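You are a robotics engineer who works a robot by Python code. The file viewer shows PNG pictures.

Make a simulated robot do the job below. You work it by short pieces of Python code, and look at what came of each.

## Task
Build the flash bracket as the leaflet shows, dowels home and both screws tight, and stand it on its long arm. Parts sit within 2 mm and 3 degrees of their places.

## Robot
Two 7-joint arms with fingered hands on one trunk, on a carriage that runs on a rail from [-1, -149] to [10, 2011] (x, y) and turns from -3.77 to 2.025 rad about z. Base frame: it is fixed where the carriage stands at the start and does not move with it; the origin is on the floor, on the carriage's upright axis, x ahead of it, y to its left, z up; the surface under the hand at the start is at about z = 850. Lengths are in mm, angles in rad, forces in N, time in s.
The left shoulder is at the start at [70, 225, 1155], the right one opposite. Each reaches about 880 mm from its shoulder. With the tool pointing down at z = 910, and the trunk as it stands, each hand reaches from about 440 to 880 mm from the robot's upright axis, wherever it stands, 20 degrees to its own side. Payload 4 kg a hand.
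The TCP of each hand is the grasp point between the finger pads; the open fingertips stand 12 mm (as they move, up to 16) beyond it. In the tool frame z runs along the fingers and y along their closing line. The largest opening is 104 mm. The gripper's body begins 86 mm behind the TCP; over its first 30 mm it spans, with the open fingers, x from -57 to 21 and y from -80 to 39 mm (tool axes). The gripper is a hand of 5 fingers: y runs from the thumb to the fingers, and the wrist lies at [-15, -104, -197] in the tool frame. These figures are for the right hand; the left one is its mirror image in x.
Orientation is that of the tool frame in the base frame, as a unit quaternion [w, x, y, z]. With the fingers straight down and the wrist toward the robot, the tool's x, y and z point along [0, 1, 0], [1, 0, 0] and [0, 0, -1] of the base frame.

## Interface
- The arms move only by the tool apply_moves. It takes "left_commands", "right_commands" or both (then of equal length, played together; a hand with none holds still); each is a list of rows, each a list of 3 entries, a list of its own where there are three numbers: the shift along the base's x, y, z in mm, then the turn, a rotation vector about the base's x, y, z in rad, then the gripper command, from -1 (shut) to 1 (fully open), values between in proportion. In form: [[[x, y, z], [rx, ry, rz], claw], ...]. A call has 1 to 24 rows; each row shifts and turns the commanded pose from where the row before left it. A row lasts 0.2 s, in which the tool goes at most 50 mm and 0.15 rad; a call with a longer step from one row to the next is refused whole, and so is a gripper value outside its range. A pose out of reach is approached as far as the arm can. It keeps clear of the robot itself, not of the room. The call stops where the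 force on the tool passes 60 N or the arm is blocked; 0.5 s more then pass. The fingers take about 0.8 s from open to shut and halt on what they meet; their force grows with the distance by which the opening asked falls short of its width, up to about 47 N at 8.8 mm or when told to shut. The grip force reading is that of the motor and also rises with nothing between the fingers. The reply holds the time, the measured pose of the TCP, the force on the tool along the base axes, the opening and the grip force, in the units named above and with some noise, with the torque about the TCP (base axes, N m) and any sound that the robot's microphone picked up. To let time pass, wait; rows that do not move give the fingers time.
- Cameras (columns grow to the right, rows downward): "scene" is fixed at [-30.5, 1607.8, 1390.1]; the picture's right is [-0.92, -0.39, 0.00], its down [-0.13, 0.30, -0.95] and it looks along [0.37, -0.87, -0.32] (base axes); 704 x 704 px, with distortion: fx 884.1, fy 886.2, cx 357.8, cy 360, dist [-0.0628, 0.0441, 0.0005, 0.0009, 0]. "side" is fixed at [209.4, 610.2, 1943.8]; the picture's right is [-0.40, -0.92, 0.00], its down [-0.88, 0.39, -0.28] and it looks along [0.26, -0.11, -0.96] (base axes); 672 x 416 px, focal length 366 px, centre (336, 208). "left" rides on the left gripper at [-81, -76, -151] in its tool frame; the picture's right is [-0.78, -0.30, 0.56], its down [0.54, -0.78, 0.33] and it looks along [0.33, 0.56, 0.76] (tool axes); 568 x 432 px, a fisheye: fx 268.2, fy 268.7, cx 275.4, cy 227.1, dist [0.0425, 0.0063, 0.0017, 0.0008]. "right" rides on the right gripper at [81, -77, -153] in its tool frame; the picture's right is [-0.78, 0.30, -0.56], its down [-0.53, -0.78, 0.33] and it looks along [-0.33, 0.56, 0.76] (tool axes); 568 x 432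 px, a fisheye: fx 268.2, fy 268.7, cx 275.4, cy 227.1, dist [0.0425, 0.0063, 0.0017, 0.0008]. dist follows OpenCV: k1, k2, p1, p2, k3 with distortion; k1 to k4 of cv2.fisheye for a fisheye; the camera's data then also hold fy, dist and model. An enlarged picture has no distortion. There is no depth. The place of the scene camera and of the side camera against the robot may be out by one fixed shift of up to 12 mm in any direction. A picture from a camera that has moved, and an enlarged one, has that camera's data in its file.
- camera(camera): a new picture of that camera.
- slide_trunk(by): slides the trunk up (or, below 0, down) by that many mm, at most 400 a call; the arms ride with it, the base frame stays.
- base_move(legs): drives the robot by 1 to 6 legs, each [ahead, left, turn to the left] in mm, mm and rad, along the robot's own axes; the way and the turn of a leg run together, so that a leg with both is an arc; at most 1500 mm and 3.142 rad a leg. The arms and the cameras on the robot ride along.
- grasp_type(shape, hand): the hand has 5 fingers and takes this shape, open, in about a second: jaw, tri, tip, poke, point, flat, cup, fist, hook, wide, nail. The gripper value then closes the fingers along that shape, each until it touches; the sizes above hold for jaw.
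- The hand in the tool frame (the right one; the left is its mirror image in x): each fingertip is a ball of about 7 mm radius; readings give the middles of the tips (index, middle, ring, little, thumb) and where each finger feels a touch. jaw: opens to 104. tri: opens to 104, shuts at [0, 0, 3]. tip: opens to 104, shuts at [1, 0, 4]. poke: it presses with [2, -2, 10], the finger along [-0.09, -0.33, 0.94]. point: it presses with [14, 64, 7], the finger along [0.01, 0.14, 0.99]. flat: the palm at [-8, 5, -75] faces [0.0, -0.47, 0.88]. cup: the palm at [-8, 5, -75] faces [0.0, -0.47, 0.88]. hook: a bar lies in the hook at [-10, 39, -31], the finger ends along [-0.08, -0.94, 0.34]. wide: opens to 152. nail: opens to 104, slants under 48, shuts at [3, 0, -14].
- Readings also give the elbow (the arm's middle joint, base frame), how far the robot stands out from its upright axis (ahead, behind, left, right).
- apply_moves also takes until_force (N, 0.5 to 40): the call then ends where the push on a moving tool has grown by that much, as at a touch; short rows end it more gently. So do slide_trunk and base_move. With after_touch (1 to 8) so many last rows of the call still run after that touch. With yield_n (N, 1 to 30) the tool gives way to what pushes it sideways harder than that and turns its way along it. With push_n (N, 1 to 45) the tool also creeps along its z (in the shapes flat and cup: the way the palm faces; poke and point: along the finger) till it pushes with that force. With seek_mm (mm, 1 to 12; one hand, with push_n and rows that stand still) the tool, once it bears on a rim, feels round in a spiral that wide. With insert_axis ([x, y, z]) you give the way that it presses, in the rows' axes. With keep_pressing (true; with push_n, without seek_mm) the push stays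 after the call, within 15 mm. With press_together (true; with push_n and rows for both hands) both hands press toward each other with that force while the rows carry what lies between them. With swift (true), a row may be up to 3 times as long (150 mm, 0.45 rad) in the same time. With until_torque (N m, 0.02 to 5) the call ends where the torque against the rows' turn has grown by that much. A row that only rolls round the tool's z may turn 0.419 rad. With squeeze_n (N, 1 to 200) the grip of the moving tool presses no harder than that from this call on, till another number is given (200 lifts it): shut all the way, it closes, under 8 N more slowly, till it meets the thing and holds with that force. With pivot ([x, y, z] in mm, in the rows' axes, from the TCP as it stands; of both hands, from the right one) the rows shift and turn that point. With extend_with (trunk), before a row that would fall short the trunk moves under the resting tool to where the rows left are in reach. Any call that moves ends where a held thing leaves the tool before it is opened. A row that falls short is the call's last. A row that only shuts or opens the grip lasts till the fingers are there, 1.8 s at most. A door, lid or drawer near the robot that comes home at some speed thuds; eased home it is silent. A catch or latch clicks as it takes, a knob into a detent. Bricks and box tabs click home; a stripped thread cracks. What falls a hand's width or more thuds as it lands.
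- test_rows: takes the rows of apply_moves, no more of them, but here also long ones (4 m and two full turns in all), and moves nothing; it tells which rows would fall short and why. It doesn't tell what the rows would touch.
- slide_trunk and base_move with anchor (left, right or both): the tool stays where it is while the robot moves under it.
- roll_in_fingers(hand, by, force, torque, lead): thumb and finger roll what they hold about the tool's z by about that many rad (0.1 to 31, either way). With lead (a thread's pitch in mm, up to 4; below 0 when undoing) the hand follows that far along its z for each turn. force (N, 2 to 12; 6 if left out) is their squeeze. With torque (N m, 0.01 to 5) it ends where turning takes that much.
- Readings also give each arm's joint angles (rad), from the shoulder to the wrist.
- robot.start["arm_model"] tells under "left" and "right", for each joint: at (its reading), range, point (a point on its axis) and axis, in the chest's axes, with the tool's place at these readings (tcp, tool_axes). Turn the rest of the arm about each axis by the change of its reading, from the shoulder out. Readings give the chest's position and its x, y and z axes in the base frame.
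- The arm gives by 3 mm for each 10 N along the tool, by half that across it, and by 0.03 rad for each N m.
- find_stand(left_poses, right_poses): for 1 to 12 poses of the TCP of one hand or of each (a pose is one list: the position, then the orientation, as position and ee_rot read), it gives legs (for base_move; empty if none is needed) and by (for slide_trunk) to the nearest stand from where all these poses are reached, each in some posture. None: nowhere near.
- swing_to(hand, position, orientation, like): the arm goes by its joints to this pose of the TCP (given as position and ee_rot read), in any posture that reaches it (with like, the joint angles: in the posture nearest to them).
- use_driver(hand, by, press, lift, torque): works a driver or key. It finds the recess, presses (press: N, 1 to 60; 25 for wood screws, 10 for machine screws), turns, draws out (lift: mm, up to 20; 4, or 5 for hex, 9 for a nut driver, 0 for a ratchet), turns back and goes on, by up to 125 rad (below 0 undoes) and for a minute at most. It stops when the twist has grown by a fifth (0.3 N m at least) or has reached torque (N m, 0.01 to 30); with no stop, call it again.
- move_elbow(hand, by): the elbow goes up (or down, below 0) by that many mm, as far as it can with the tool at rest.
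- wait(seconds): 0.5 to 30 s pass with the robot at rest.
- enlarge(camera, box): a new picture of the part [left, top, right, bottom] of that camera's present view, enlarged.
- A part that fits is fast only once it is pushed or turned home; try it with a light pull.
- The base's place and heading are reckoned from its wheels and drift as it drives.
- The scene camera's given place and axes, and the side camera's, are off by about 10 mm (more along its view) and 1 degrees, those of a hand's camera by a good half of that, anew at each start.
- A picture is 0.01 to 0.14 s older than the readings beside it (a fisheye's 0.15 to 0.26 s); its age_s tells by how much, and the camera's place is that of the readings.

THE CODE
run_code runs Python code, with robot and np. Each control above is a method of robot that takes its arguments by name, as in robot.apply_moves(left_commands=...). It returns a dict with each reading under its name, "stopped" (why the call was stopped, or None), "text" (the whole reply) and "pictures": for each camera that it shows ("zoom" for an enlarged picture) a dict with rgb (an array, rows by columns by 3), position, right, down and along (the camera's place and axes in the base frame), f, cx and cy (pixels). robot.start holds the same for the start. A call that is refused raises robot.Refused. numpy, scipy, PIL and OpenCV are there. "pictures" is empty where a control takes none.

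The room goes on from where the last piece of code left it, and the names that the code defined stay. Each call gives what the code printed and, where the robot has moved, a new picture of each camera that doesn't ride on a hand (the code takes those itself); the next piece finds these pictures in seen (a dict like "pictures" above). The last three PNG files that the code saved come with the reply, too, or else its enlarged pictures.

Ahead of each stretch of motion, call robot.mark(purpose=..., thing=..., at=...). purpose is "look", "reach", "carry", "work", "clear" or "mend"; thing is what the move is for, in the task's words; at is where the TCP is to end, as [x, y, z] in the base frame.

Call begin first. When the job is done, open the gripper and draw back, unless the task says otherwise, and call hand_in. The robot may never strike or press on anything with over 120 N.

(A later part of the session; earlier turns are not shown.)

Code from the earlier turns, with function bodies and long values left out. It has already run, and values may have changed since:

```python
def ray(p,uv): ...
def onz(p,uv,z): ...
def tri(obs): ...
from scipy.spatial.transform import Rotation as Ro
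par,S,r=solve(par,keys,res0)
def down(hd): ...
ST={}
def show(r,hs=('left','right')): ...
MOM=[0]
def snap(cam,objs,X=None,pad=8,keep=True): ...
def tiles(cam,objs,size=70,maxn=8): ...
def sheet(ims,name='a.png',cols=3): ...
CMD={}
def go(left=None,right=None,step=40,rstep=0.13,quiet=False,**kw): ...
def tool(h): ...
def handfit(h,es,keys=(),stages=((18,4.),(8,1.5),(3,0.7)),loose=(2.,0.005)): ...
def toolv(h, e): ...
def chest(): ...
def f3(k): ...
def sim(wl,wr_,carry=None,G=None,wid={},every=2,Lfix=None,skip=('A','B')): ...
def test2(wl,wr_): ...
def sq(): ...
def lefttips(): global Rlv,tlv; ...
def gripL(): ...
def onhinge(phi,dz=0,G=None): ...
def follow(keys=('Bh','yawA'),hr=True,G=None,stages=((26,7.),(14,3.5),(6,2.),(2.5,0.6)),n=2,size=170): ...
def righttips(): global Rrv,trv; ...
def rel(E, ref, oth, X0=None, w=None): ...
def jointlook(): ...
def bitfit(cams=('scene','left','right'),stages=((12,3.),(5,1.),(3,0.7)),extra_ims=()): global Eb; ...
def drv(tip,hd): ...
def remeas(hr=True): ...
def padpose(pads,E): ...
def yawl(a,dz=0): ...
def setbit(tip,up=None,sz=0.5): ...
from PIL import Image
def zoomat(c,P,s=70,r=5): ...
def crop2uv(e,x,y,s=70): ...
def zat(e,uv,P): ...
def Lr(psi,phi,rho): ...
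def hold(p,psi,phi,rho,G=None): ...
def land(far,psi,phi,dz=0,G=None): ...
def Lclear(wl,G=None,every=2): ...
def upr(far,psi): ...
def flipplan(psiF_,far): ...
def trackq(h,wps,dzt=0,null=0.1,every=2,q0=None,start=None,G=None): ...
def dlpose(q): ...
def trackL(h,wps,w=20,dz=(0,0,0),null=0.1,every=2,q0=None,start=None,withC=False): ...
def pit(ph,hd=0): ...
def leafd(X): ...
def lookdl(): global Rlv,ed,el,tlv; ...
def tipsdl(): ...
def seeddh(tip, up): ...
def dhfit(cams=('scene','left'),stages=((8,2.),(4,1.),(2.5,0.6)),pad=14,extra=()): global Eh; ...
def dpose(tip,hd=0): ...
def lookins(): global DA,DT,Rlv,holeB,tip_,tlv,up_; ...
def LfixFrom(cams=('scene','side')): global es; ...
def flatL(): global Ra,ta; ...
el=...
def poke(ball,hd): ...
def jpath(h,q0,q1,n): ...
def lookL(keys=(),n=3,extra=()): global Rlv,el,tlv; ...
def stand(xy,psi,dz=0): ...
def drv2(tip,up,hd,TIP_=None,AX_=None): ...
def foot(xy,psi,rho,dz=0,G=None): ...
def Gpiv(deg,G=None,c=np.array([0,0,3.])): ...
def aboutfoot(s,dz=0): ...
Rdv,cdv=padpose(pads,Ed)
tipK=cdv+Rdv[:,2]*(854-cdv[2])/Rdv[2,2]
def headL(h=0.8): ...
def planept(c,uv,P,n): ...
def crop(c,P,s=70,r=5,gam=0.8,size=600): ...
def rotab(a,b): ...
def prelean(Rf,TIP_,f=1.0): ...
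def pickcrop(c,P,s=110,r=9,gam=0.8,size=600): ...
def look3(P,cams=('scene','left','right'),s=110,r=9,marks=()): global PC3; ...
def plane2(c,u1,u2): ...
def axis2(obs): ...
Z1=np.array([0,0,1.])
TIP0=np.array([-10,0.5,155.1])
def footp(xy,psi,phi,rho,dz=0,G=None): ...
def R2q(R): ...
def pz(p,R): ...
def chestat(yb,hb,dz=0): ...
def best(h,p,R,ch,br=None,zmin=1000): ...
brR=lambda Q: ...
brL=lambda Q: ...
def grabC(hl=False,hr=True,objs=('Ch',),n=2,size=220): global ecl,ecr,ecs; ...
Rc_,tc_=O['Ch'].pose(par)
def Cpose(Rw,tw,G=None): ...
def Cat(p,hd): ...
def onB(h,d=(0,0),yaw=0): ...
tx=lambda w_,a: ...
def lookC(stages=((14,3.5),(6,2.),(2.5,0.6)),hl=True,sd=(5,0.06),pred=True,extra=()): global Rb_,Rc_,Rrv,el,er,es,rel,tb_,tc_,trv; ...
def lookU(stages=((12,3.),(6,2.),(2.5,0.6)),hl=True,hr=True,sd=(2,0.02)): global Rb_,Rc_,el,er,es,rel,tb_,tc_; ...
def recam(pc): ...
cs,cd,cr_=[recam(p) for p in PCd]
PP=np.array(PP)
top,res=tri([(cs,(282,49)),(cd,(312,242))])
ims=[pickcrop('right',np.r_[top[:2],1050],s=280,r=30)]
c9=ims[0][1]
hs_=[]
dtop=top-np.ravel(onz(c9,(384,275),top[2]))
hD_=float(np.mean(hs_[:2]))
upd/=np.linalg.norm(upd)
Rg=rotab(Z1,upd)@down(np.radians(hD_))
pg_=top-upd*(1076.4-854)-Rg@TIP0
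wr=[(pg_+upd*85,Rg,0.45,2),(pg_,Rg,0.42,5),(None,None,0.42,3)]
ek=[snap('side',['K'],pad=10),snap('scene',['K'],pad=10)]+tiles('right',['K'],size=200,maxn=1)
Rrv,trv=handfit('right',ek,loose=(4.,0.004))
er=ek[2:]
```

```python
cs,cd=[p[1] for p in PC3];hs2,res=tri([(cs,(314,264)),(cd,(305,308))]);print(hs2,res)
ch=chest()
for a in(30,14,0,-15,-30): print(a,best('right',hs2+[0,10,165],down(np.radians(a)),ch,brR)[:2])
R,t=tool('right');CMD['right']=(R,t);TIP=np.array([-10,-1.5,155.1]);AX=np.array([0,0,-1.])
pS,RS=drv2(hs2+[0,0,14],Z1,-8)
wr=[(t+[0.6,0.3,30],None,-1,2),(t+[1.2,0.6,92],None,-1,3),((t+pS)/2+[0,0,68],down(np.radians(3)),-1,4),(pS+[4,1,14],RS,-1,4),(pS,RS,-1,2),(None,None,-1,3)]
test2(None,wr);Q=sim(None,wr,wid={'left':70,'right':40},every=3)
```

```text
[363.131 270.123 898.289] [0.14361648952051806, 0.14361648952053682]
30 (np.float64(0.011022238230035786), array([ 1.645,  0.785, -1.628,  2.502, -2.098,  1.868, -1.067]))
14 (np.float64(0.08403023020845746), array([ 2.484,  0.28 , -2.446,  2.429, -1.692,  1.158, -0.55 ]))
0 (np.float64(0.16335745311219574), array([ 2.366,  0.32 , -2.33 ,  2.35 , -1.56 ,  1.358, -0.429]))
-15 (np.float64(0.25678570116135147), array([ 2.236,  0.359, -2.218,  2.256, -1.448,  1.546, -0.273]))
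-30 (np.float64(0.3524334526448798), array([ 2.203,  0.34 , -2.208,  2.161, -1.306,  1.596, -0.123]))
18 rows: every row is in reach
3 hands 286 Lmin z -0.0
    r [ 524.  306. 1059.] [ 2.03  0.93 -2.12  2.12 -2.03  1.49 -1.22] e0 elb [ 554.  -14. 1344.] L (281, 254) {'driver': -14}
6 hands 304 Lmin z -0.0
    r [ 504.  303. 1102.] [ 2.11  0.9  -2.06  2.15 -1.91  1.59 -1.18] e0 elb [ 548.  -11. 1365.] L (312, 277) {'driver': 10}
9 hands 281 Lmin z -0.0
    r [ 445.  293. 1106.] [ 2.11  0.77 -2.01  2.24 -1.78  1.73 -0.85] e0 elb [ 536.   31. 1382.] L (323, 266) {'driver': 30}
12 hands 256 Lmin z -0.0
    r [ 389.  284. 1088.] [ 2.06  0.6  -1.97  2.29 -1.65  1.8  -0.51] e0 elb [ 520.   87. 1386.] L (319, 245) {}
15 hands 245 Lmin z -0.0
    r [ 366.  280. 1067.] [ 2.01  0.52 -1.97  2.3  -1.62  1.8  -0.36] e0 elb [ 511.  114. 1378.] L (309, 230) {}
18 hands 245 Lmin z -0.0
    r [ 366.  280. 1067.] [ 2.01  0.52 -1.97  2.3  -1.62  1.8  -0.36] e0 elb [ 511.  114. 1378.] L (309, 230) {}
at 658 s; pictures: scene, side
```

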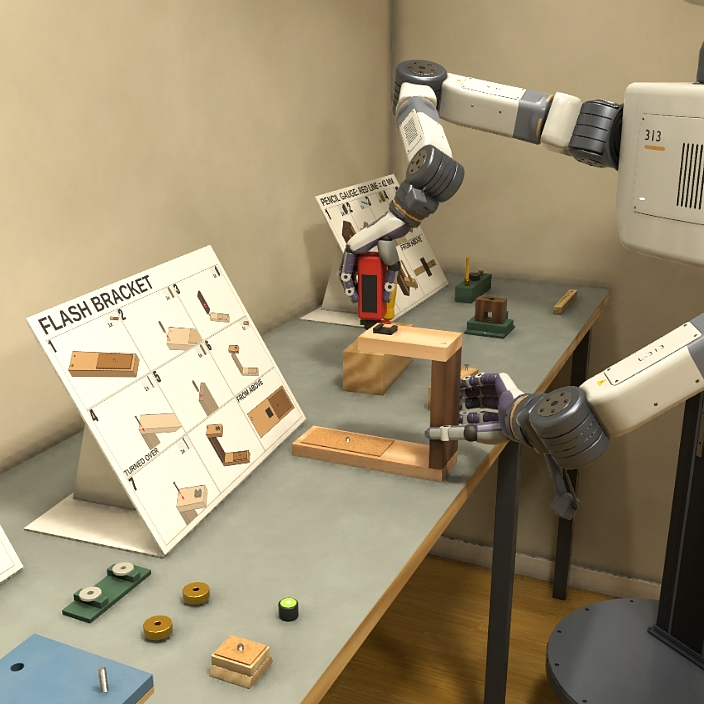

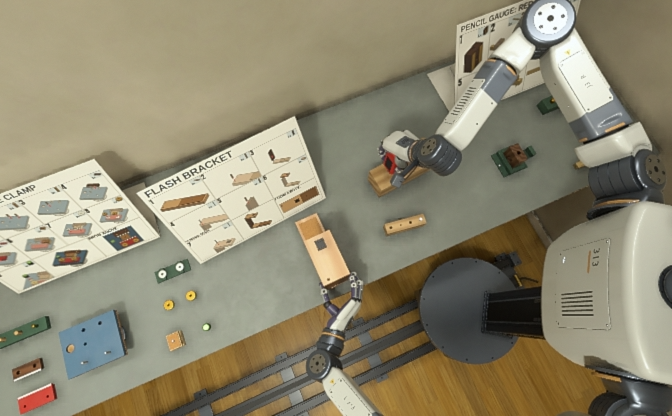

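```python
pS,RS=drv2(hs2+[0,0,14],Z1,-20)
wr=[(t+[0.5,0.4,24],None,-1,2),(t+[1.2,1.0,88],None,-1,3),(t+[1,1,98],None,-1,1),((t+pS)/2+[0,0,68],down(np.radians(-3)),-1,4),(pS+[4,1,14],RS,-1,4),(pS,RS,-1,2),(None,None,-1,3)]
robot.mark(purpose='reach',thing='second screw',at=[float(x) for x in pS-[0,0,14]])
r=go(right=wr)
R,t=tool('right');tw=t+R@TIP
look3(hs2+[0,0,7],cams=('scene','side','right'),s=200,r=14,marks=[hs2,tw]);PCa=PC3;im1=np.array(Image.open('a.png'))
look3(hs2+[0,0,55],cams=('scene','side','right'),s=290,r=48,marks=[tw,tw+R@AX*40,tw+R@AX*80]);PCb=PC3
Image.fromarray(np.vstack([im1,np.array(Image.open('a.png'))])).save('a.png')
```

```text
t 662.2 stopped: None
right [ 367.5  279.1 1068.2] y [ 0.941 -0.339 -0.003] z [-0.002  0.003 -1.   ] F [1.3, 0.2, -2.4] T [0.04, -0.04, 0.05] w 24.3 g 47.4 q [2.082, 0.456, -2.065, 2.229, -1.477, 1.735, -0.213] elb [494.5, 126.6, 1402.9]
left_mean force: [-0.19, -0.43, 0.35] | left_touch: [[-5.7, 33.8, 4.6], [11.1, 32.9, 3.7], [26.8, 31.6, -0.2], [41.8, 30.7, -14.2], [-0.2, -38.9, 1.9]] | right_mean force: [0.15, 0.05, -3.14] | right_touch: [[4.8, 19.8, 4.8], [-10.5, 19.3, 4.4], [-26.6, 17.1, 0.4], -, [-0.7, -21.4, 3.3]] | right joints allow a turn about the tool's z of: [3.84, -0.873] | stops so far: 1, the hardest at 65 N
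right off cmd [-1.081 -0.424  0.662] [ 0.001  0.002 -0.001]
at 662 s; pictures: scene, side, a.png
```

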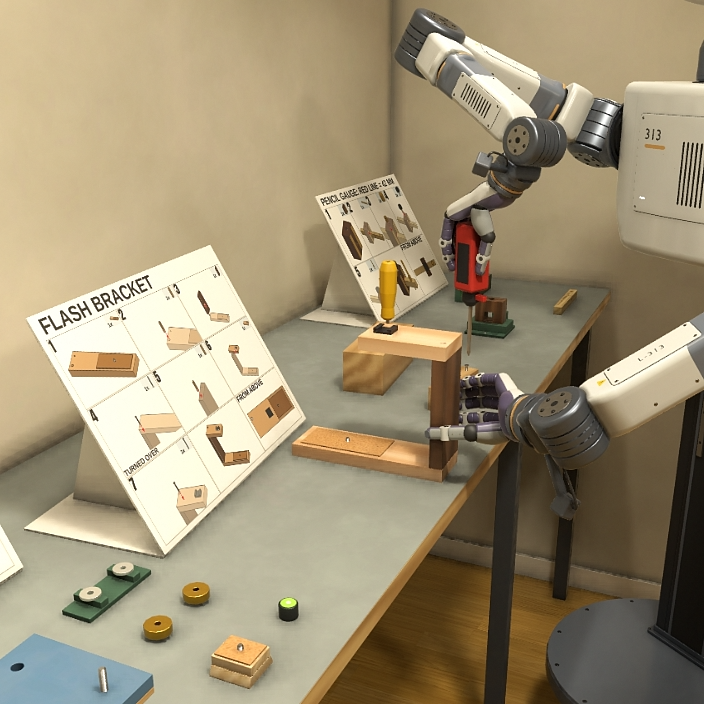

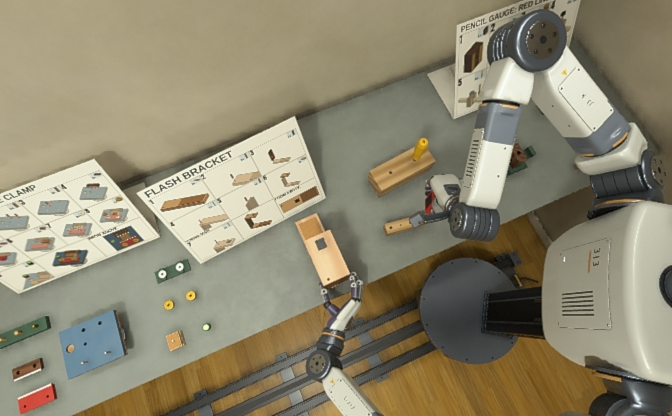

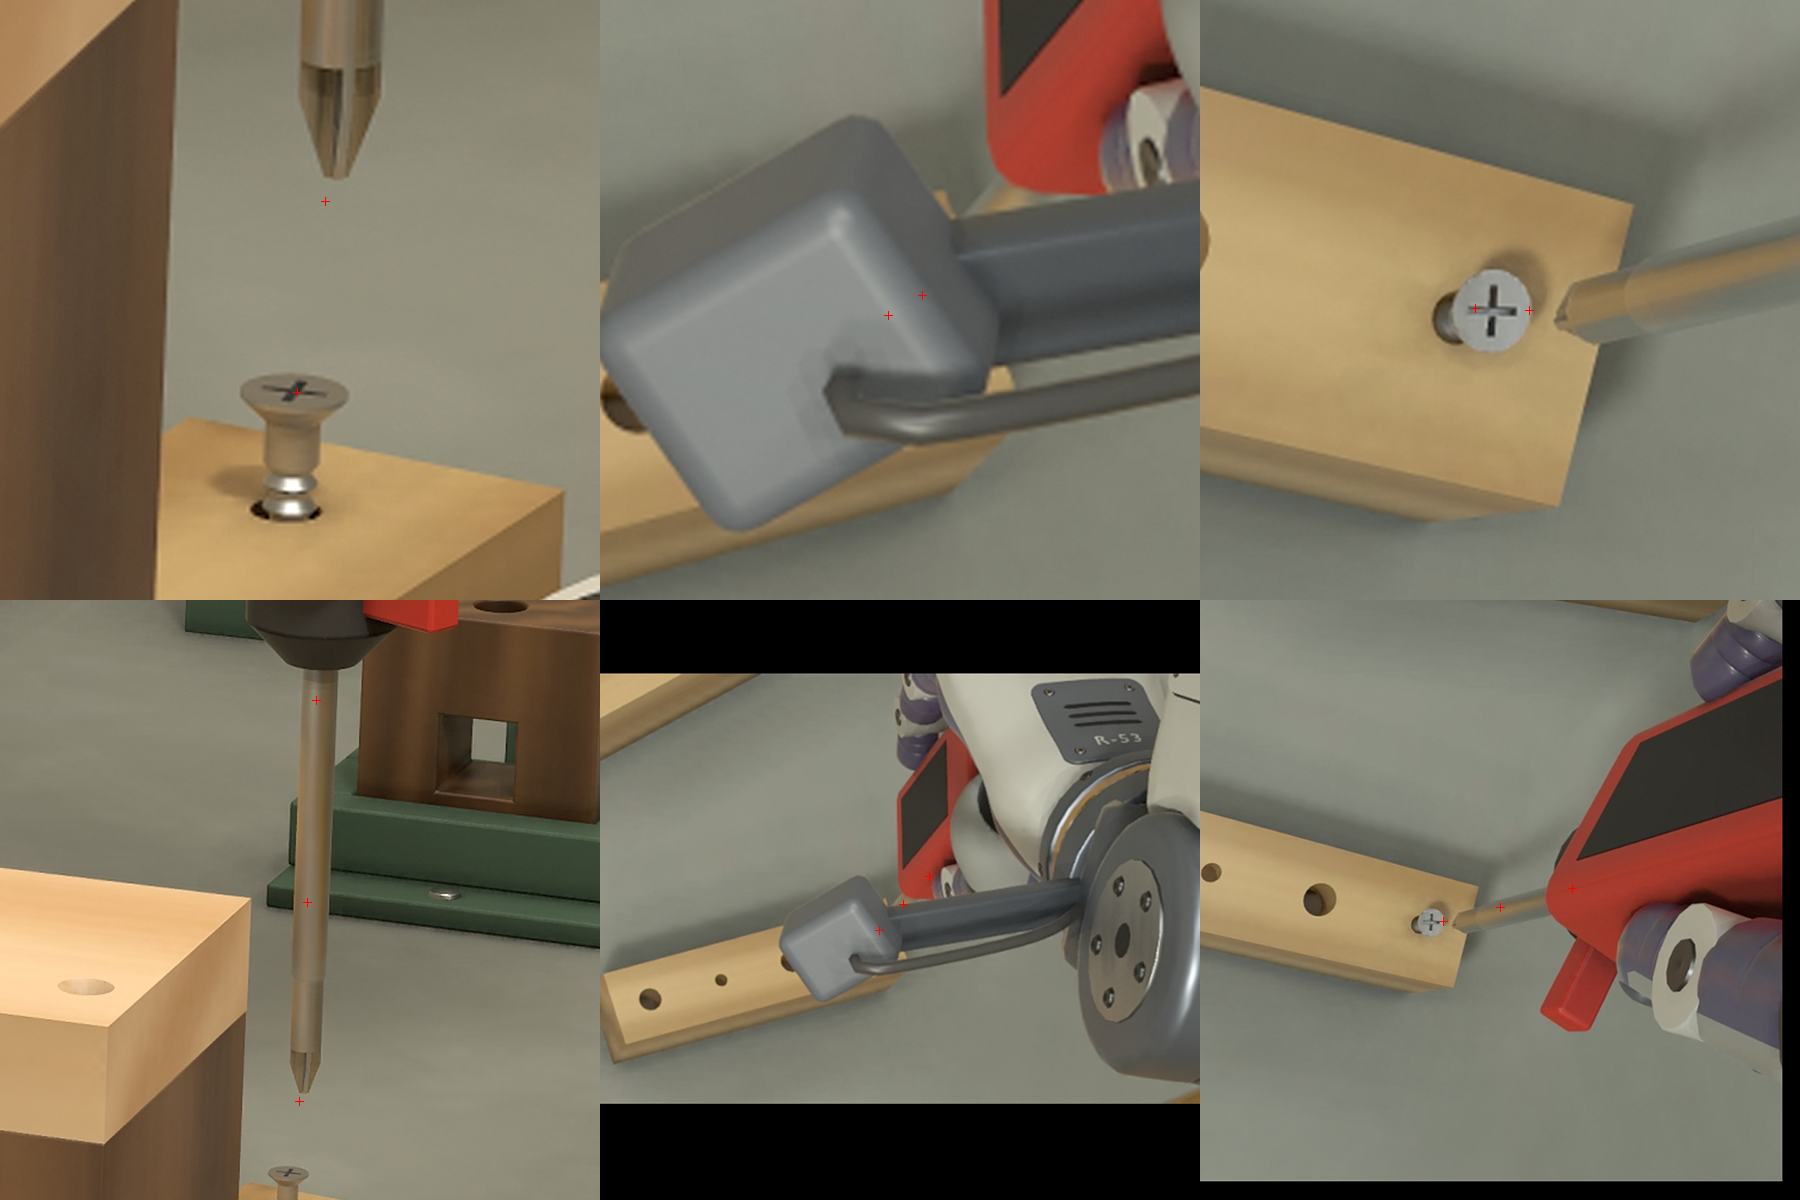

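```python
cs,cd,cr_=[p[1] for p in PCa];cs2,cd2,cr2=[p[1] for p in PCb]
def shiftcam(c,uv,P):
    r_=np.ravel(ray(c,np.array([uv],float)))[-3:];r_=r_/np.linalg.norm(r_);d=P-c['position'];off=d-r_*(d@r_);c2=dict(c);c2['position']=c['position']+off;return c2,off
crs,off=shiftcam(cr_,(292,311),hs2);print(off)
T,res=tri([(cs,(337,178)),(crs,(359,320))]);print(T,res,T-hs2)
ax=axis2([(cs2,(304,492),(320,72)),(cr_,(359,320),(599,258))]);print(ax)
R,t=tool('right');t=t+off;TIP=R.T@(T-t);AX=R.T@ax;print(TIP,AX)
```

```text
[ 0.212  1.524 -0.499]
[361.018 269.223 914.558] [0.044803477434407026, 0.04480347743427173] [-2.113 -0.899 16.269]
res [-0.  0.]
[-0.005  0.031  1.   ]
[-12.407  -1.574 152.991] [ 0.028 -0.018 -0.999]
at 662 s; pictures: none, as the robot has not moved
```

```python
AX=np.array([0.017,0,-1.]);AX/=np.linalg.norm(AX);CMD['right']=(R,t)
Rf=rotab(R@AX,Z1)@R;Ri=prelean(Rf,TIP,0.5);tipT=hs2-5.5*Ri[:,2];pT=tipT-Ri@TIP
r=go(right=[(pT,Ri,-1,3),(None,None,-1,3)])
R,t=tool('right');tw=t+off+R@TIP
look3(hs2+[0,0,3],cams=('scene','right'),s=150,r=12,marks=[hs2,tw]);PCa=PC3
```

```text
t 663.5 stopped: None
right [ 370.7  282.9 1056.2] y [ 0.94  -0.341 -0.006] z [-0.014 -0.022 -1.   ] F [-0.8, 0.1, -2.3] T [0.03, -0.02, -0.03] w 24.3 g 46.8 q [2.054, 0.449, -2.082, 2.194, -1.491, 1.728, -0.244] elb [495.5, 130.7, 1394.8]
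left_mean force: [-0.69, -0.65, 0.62] | left_touch: [[-5.4, 33.6, 4.3], [11.2, 32.2, 4.7], [26.7, 31.1, 0.1], [42.0, 31.0, -14.2], [-0.9, -38.4, 2.0]] | right_mean force: [-0.18, 0.04, -3.0] | right_touch: [[5.1, 19.7, 4.0], [-9.5, 19.1, 5.6], [-26.6, 16.8, 0.1], -, [0.3, -21.6, 3.1]] | right joints allow a turn about the tool's z of: [3.84, -1.222] | stops so far: 1, the hardest at 65 N
right off cmd [ 1.366 -1.104  0.656] [-0.003 -0.001  0.001]
at 664 s; pictures: scene, side, a.png
```

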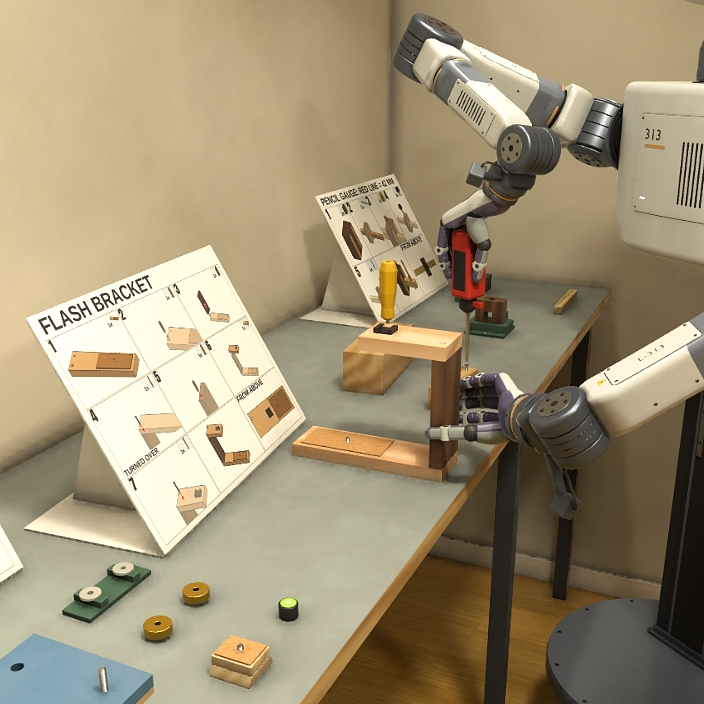

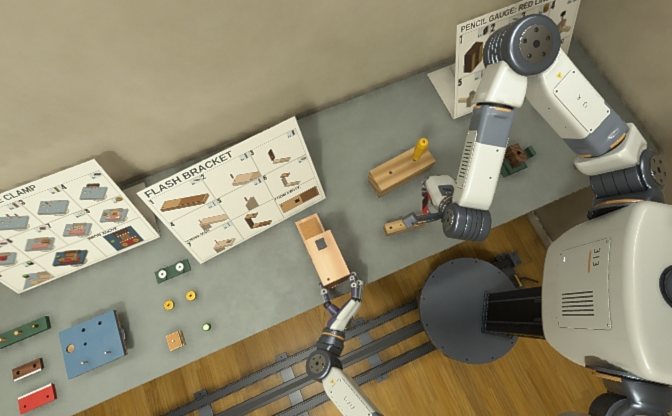

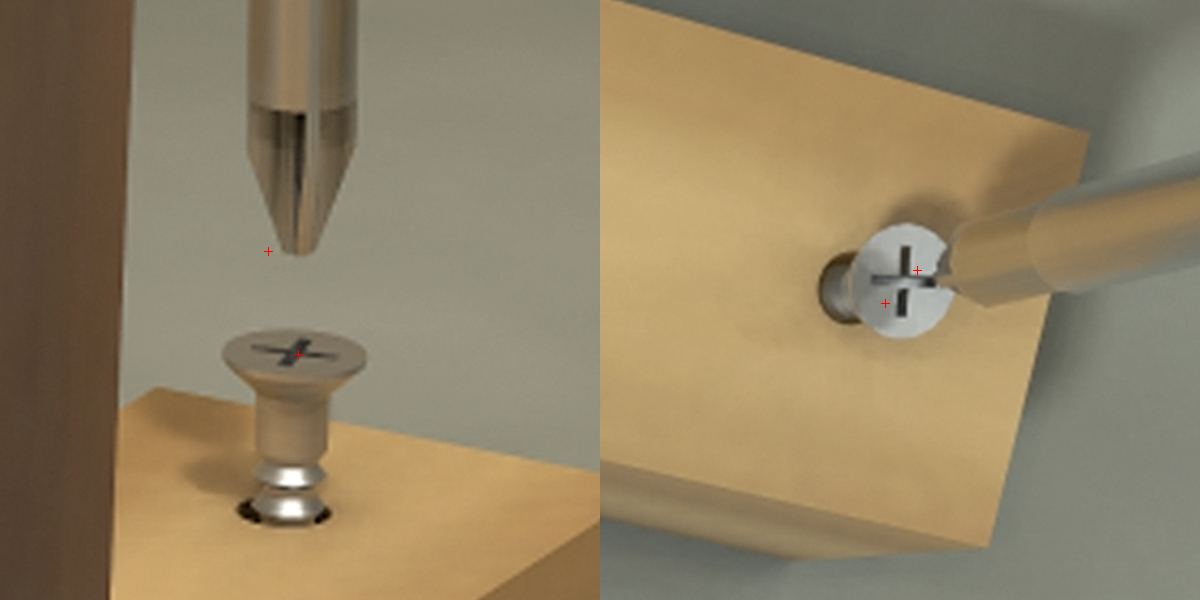

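```python
cs,cr_=[p[1] for p in PCa];crs,off=shiftcam(cr_,(303,281),hs2);T,res=tri([(cs,(297,253)),(crs,(337,277))]);print(T-hs2,res)
R0_,t0_=tool('right')
robot.mark(purpose='work',thing='second screw, picked up on the bit',at=[float(x) for x in t0_+[0,0,12]])
r=robot.use_driver(hand='right',by=1,press=6,lift=20);MOM[0]+=1;show(r,('right',))
R,t=tool('right');CMD['right']=(R,t);print('lean',np.degrees(Ro.from_matrix(R@R0_.T).as_rotvec()),'axis',R@AX,'tip',t+off+R@TIP-hs2)
look3(hs2+[0,0,8],cams=('scene','right'),s=220,r=22,marks=[hs2,t+off+R@TIP]);PCa=PC3
```

```text
[ 0.098 -0.176  5.705] [0.234764001214249, 0.23476400121428587]
t 692.0 stopped: None
right [ 366.5  273.9 1066.1] y [ 0.94  -0.341  0.007] z [ 0.018  0.03  -0.999] F [0.0, 0.5, -4.3] T [0.05, -0.05, 0.01] w 24.7 g 46.8 q [2.079, 0.463, -2.056, 2.265, -1.497, 1.749, -0.166] elb [496.3, 120.2, 1400.6]
left_mean force: [-0.31, -0.01, -1.61] | left_touch: [[-5.1, 33.6, 4.0], [12.2, 31.7, 2.2], [26.6, 30.7, -0.1], [42.2, 31.0, -13.8], [1.6, -37.1, 2.3]] | right_mean force: [0.1, -0.16, -3.15] | right_touch: [[5.0, 20.8, 4.5], [-10.6, 19.2, 3.5], [-26.9, 15.3, 0.4], -, [3.8, -21.2, 2.8]] | stops so far: 1, the hardest at 65 N | turned: 0.0
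lean [ 2.839 -1.652  0.053] axis [-0.012 -0.011  1.   ] tip [-1.812 -2.644 16.099]
at 692 s; pictures: scene, side, a.png
```

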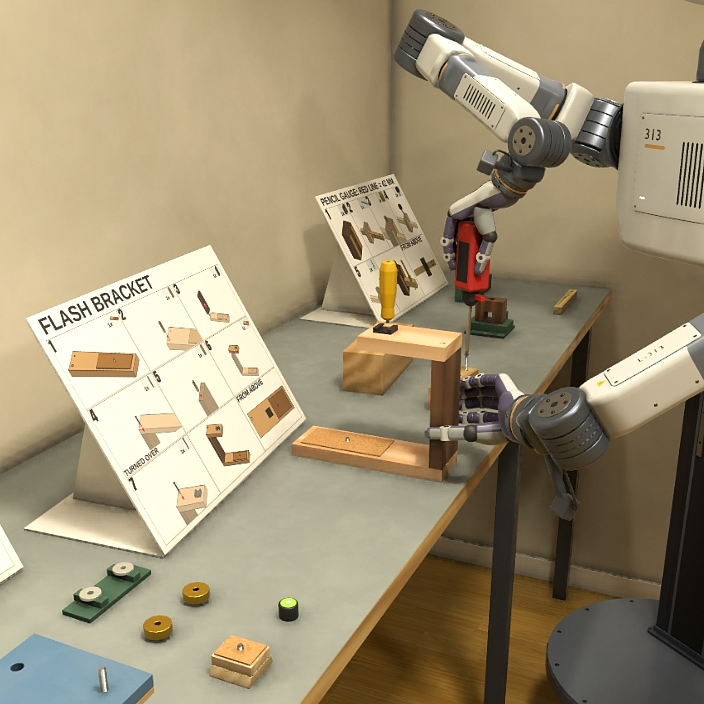

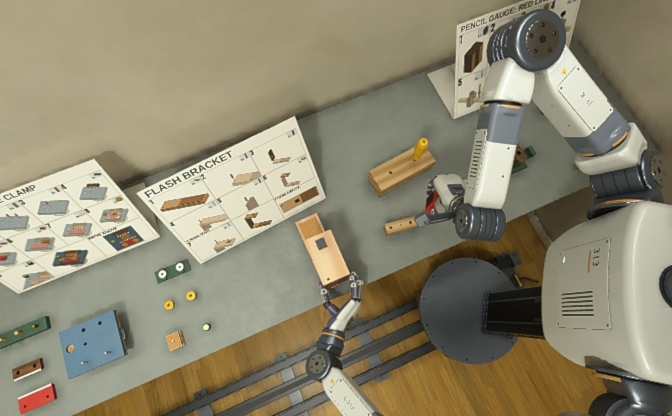

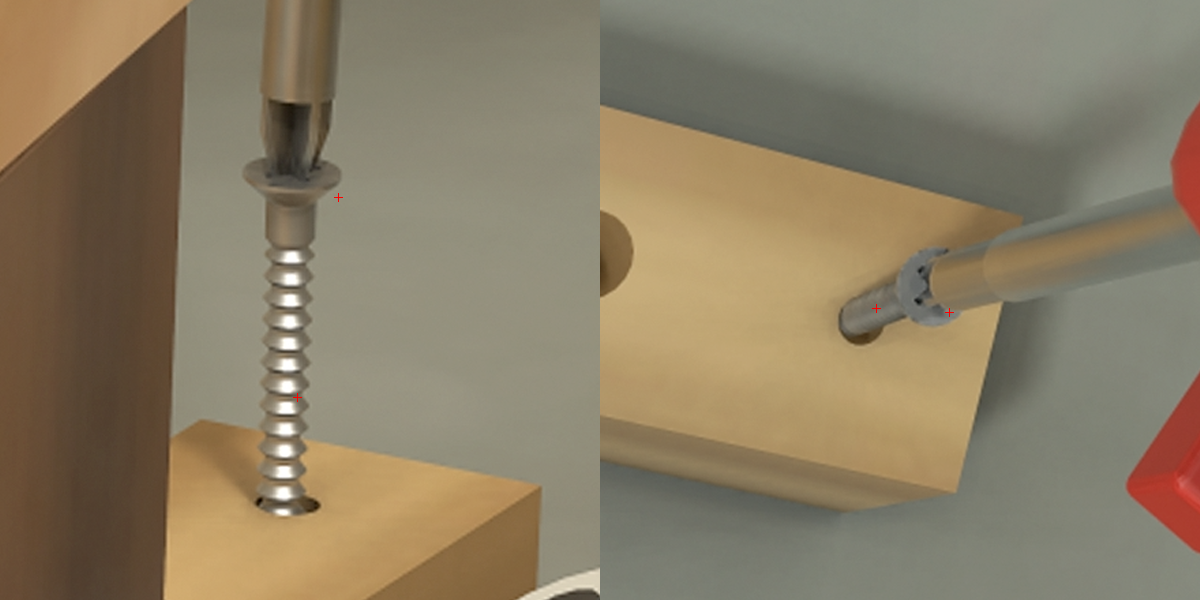

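```python
cs,cr_=[p[1] for p in PCa];crs,off=shiftcam(cr_,(261,323),np.r_[hs2[:2]+[0.3,0.3],888.6]);print(off)
Hh_,res=tri([(cs,(292,175)),(crs,(332,286))]);print(Hh_-hs2,res)
R,t=tool('right');TIP=R.T@(Hh_-[0,0,2.8]-t-off);print(TIP);CMD['right']=(R,t+off)
AX=np.array([0.003,-0.002,-1.]);h2=tc_+Rc_@[9,18,18];print(h2);ch=chest()
for a in(30,40,50,60,70,80):
    print(a,[np.round(best('right',*drv2(h2+[0,0,z_],Z1,a),ch,brR)[0],2) for z_ in(55,40,-3)],best('right',*drv2(h2+[0,0,40],Z1,a),ch,brR)[1])
```

```text
[ 0.774  1.682 -0.417]
[ 0.708  2.219 19.068] [0.1802300055214125, 0.18023000552130758]
[ -8.49   -2.801 153.032]
[ 299.727  588.969 1036.41 ]
30 [np.float64(0.32), np.float64(0.33), np.float64(0.35)] [ 2.028 -0.072 -1.726  1.106 -1.726  1.614 -1.585]
40 [np.float64(0.39), np.float64(0.4), np.float64(0.41)] [ 1.966 -0.006 -1.618  1.187 -1.824  1.585 -1.718]
50 [np.float64(0.44), np.float64(0.45), np.float64(0.47)] [ 1.969  0.049 -1.619  1.249 -1.801  1.483 -1.851]
60 [np.float64(0.49), np.float64(0.5), np.float64(0.52)] [ 1.97   0.098 -1.62   1.293 -1.765  1.382 -2.   ]
70 [np.float64(0.54), np.float64(0.54), np.float64(0.56)] [ 1.967  0.141 -1.622  1.319 -1.711  1.286 -2.169]
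80 [np.float64(0.57), np.float64(0.58), np.float64(0.6)] [ 1.963  0.177 -1.624  1.326 -1.636  1.198 -2.361]
at 692 s; pictures: none, as the robot has not moved
```

```python
R,t=CMD['right']
pH,RH=drv2(h2+[0,0,53],Z1,60)
wr=[(t+[0,0,14],None,-1,2),(t+[0,0,40],None,-1,2),(*drv2([358,345,1035],Z1,8),-1,5),(*drv2([322,505,1108],Z1,45),-1,6),(pH+[1,-6,8],RH,-1,3),(pH,RH,-1,2),(None,None,-1,3)]
test2(None,wr);Q=sim(None,wr,wid={'left':70,'right':40},every=3)
robot.mark(purpose='carry',thing='second screw',at=[float(x) for x in pH-[0,0,8]])
r=go(right=wr)
R,t=tool('right');tw=t+R@TIP
look3(h2+[0,0,25],cams=('scene','side','right'),s=290,r=28,marks=[h2,tw,tw+[0,0,-40]]);PCa=PC3;im1=np.array(Image.open('a.png'))
look3(h2+[0,0,85],cams=('scene','side','right'),s=290,r=52,marks=[tw,tw+[0,0,40],tw+[0,0,80]]);PCb=PC3
Image.fromarray(np.vstack([im1,np.array(Image.open('a.png'))])).save('a.png')
```

```text
23 rows: every row is in reach
3 hands 255 Lmin z -0.0
    r [ 367.  275. 1095.] [ 2.13  0.48 -2.01  2.25 -1.43  1.78 -0.21] e0 elb [ 494.  111. 1415.] L (325, 252) {}
6 hands 256 Lmin z -0.0
    r [ 364.  307. 1140.] [ 2.2   0.48 -1.93  2.18 -1.45  1.81 -0.48] e0 elb [ 487.  103. 1433.] L (339, 247) {}
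9 hands 260 Lmin z -0.0
    r [ 360.  353. 1188.] [ 2.24  0.47 -1.85  2.06 -1.52  1.77 -0.87] e0 elb [ 480.   99. 1445.] L (349, 242) {}
12 hands 250 Lmin z -0.0
    r [ 339.  433. 1225.] [ 2.21  0.37 -1.79  1.84 -1.6   1.65 -1.26] e0 elb [ 461.  130. 1447.] L (351, 216) {}
15 hands 263 Lmin z -0.0
    r [ 319.  513. 1261.] [ 2.17  0.25 -1.72  1.56 -1.64  1.51 -1.68] e0 elb [ 439.  165. 1442.] L (377, 231) {}
18 hands 244 Lmin z -0.0
    r [ 295.  590. 1250.] [ 2.06  0.1  -1.69  1.29 -1.66  1.35 -2.01] e0 elb [ 411.  213. 1415.] L (367, 220) {}
21 hands 236 Lmin z -0.0
    r [ 294.  596. 1242.] [ 2.05  0.09 -1.7   1.27 -1.67  1.33 -2.01] e0 elb [ 408.  217. 1410.] L (359, 212) {}
23 hands 236 Lmin z -0.0
    r [ 294.  596. 1242.] [ 2.05  0.09 -1.7   1.27 -1.67  1.33 -2.01] e0 elb [ 408.  217. 1410.] L (359, 212) {}
t 697.4 stopped: None
right [ 294.6  592.8 1243.2] y [ 0.499  0.867 -0.005] z [-0.01   0.001 -1.   ] F [0.1, 0.7, -3.0] T [0.03, 0.01, 0.02] w 24.7 g 47.3 q [2.066, 0.096, -1.723, 1.286, -1.642, 1.316, -2.004] elb [409.0, 212.9, 1414.4]
left_mean force: [0.31, -0.53, -0.05] | left_touch: [[-6.7, 33.1, 3.9], [11.2, 32.0, 2.7], [27.3, 30.1, 0.3], [42.2, 31.9, -13.8], [0.4, -37.7, 1.6]] | right_mean force: [0.29, 0.25, -3.48] | right_touch: [[5.8, 21.6, 4.1], [-10.1, 18.6, 4.3], [-26.4, 14.0, -0.4], -, [5.0, -21.6, 3.4]] | right joints allow a turn about the tool's z of: [1.047, -0.698] | stops so far: 1, the hardest at 65 N
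right off cmd [ 0.615 -3.288  0.321] [ 0.001  0.005 -0.002]
at 697 s; pictures: scene, side, a.png
```

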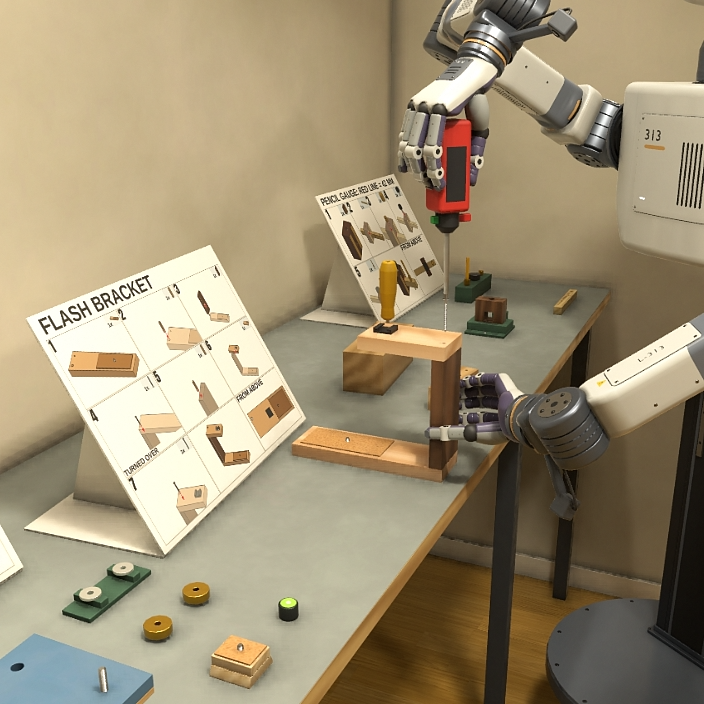

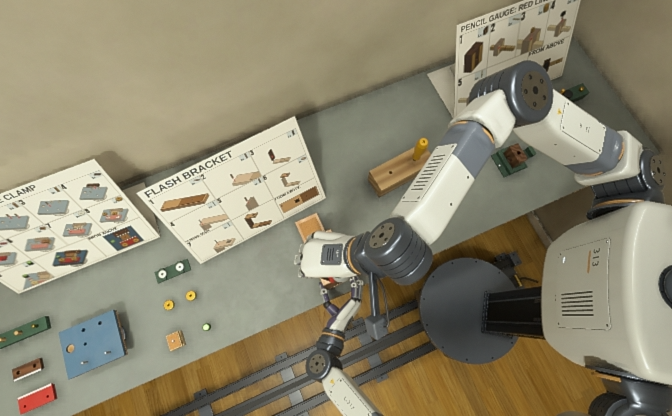

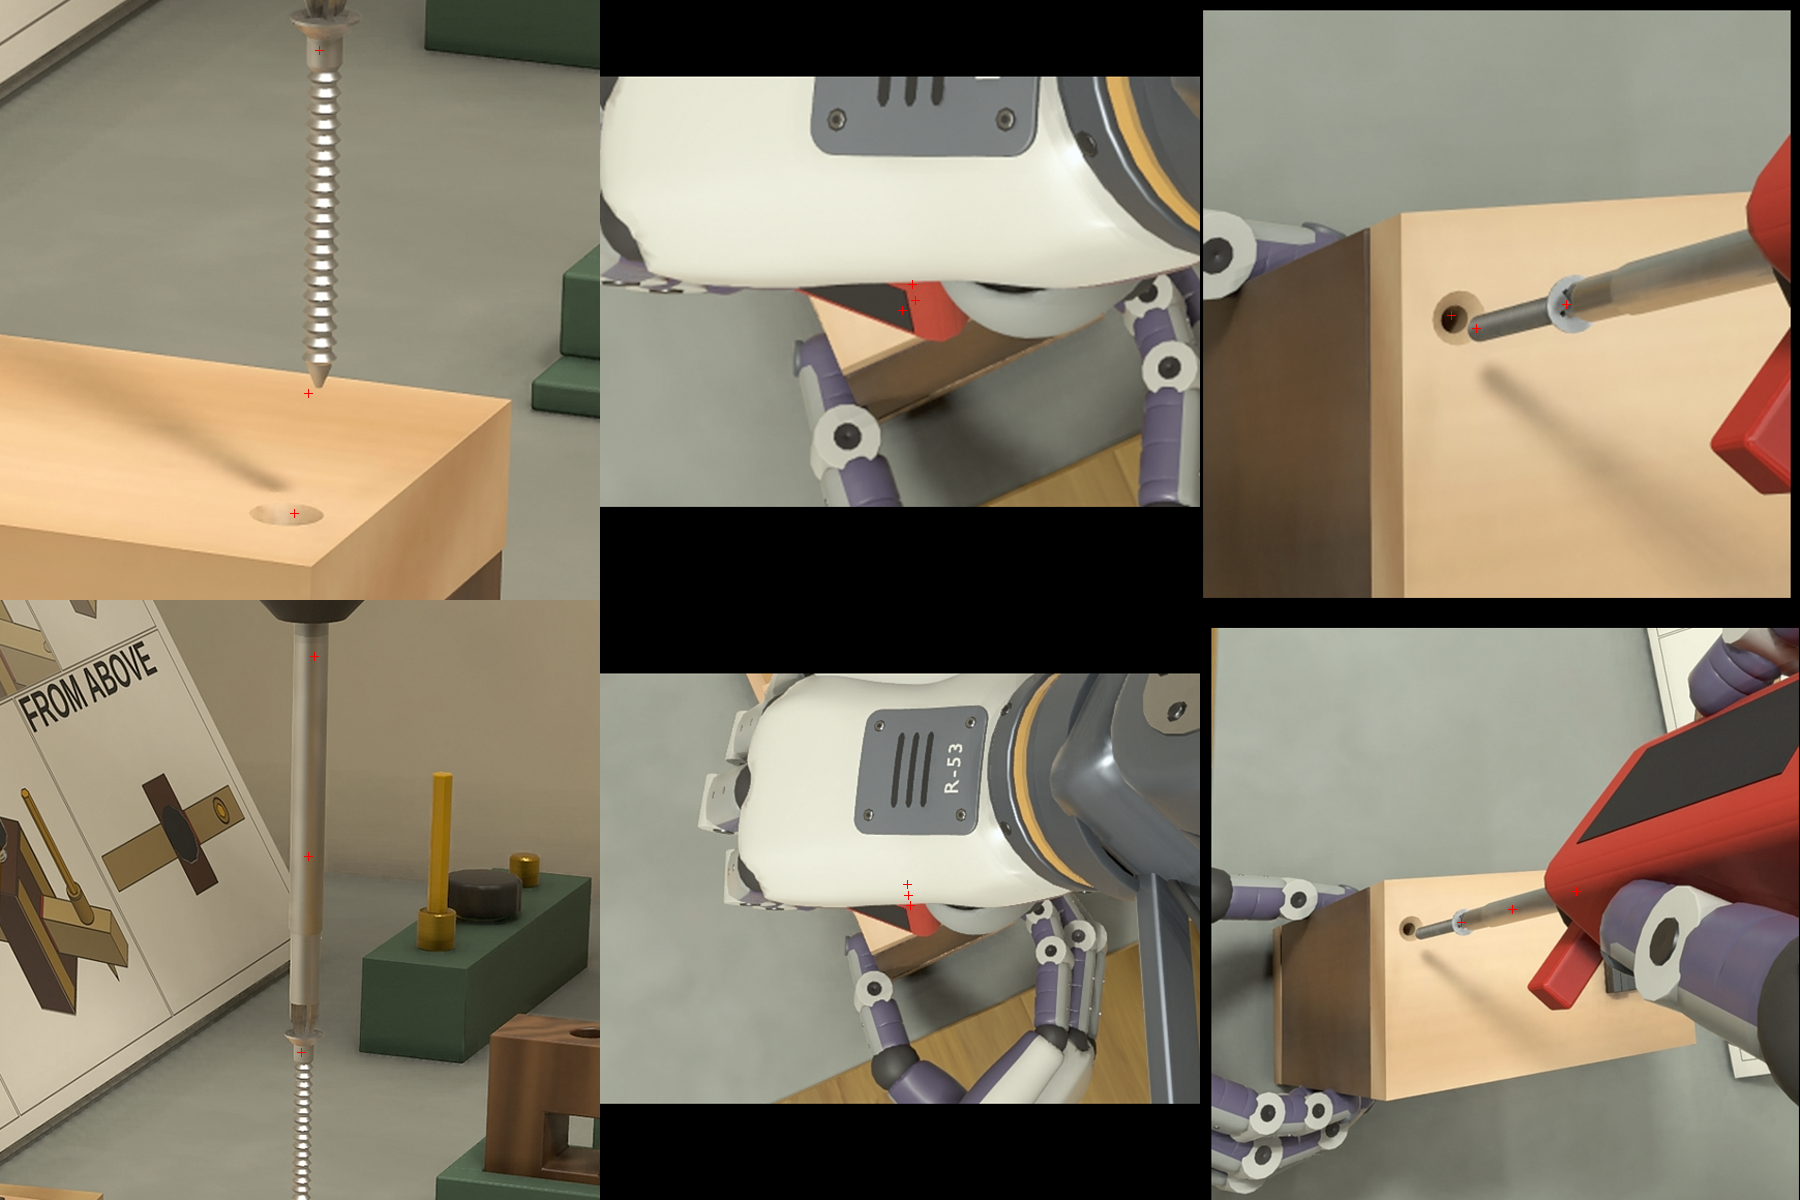

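```python
lookU();Rlv,tlv=toolv('left',el[0]);GL=gripL();CMD['left']=(Rlv,tlv);h2=tc_+Rc_@[9,18,18];print('h2',h2,par[er[0]['nu']])
cs,cd,cr_=[recam(p) for p in PCa];cs2,cd2,cr2=[recam(p) for p in PCb]
print('hole',tri([(cs,(286,514)),(cr_,(256,318))]))
Hh_,res=tri([(cs,(325,18)),(cr_,(374,304))]);print('head',Hh_-h2,res)
Pt,res=tri([(cs,(319,387)),(cr_,(271,330))]);print('point',Pt-h2,res)
ax=axis2([(cs2,(304,405),(311,25)),(cr_,(384,300),(552,256))]);print('shaft',ax,'screw',(Hh_-Pt)/np.linalg.norm(Hh_-Pt),np.linalg.norm(Hh_-Pt),axis2([(cs,(319,387),(325,18)),(cr_,(271,330),(374,304))]),'whole',axis2([(cs2,(302,598),(311,25)),(cr_,(271,330),(552,256))]))
```

```text
[('scene', 516, 0.12), ('side', 35, 1.03), ('scene', 224, 0.11), ('left', 190, 0.3), ('left', 129, 0.24), ('left', 118, 0.24), ('right', 192, 0.25)]
yaw [0.731] gap [-0.021] ta [291.095 570.544 850.269] phi -179.98470107702224 psi 181.37543543082433 v_z -0.0008536981942530842
 far [array([511.9, 540.9, 868.4]), array([510.2, 610.8, 868.3])] Bend [array([ 309.9,  536.1, 1018.3]), array([ 308.2,  606.1, 1018.2]), array([ 291.9,  535.7, 1018.3]), array([ 290.2,  605.7, 1018.2])]
C hole rel. dowel [-0.178  0.256  0.132] rot [-0.035  0.033 -1.283] screw hole [0.628 0.247 0.11 ]
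sheet scale 0.8522727272727273
h2 [ 300.702  589.186 1036.366] [ 0.548 -2.249 -0.399 -0.003 -0.002 -0.002]
hole (array([ 300.538,  589.1  , 1036.201]), [0.08100529972421999, 0.08100529972426398])
head [-1.651 -2.766 57.306] [0.21771892375379923, 0.2177189237537331]
point [-2.508 -2.853 14.409] [0.06740507725797219, 0.06740507725805721]
res [0. 0.]
res [0. 0.]
res [-0. -0.]
shaft [0.014 0.004 1.   ] screw [0.02  0.002 1.   ] 42.90579277539046 [0.017 0.002 1.   ] whole [0.016 0.005 1.   ]
at 697 s; pictures: a.png
```

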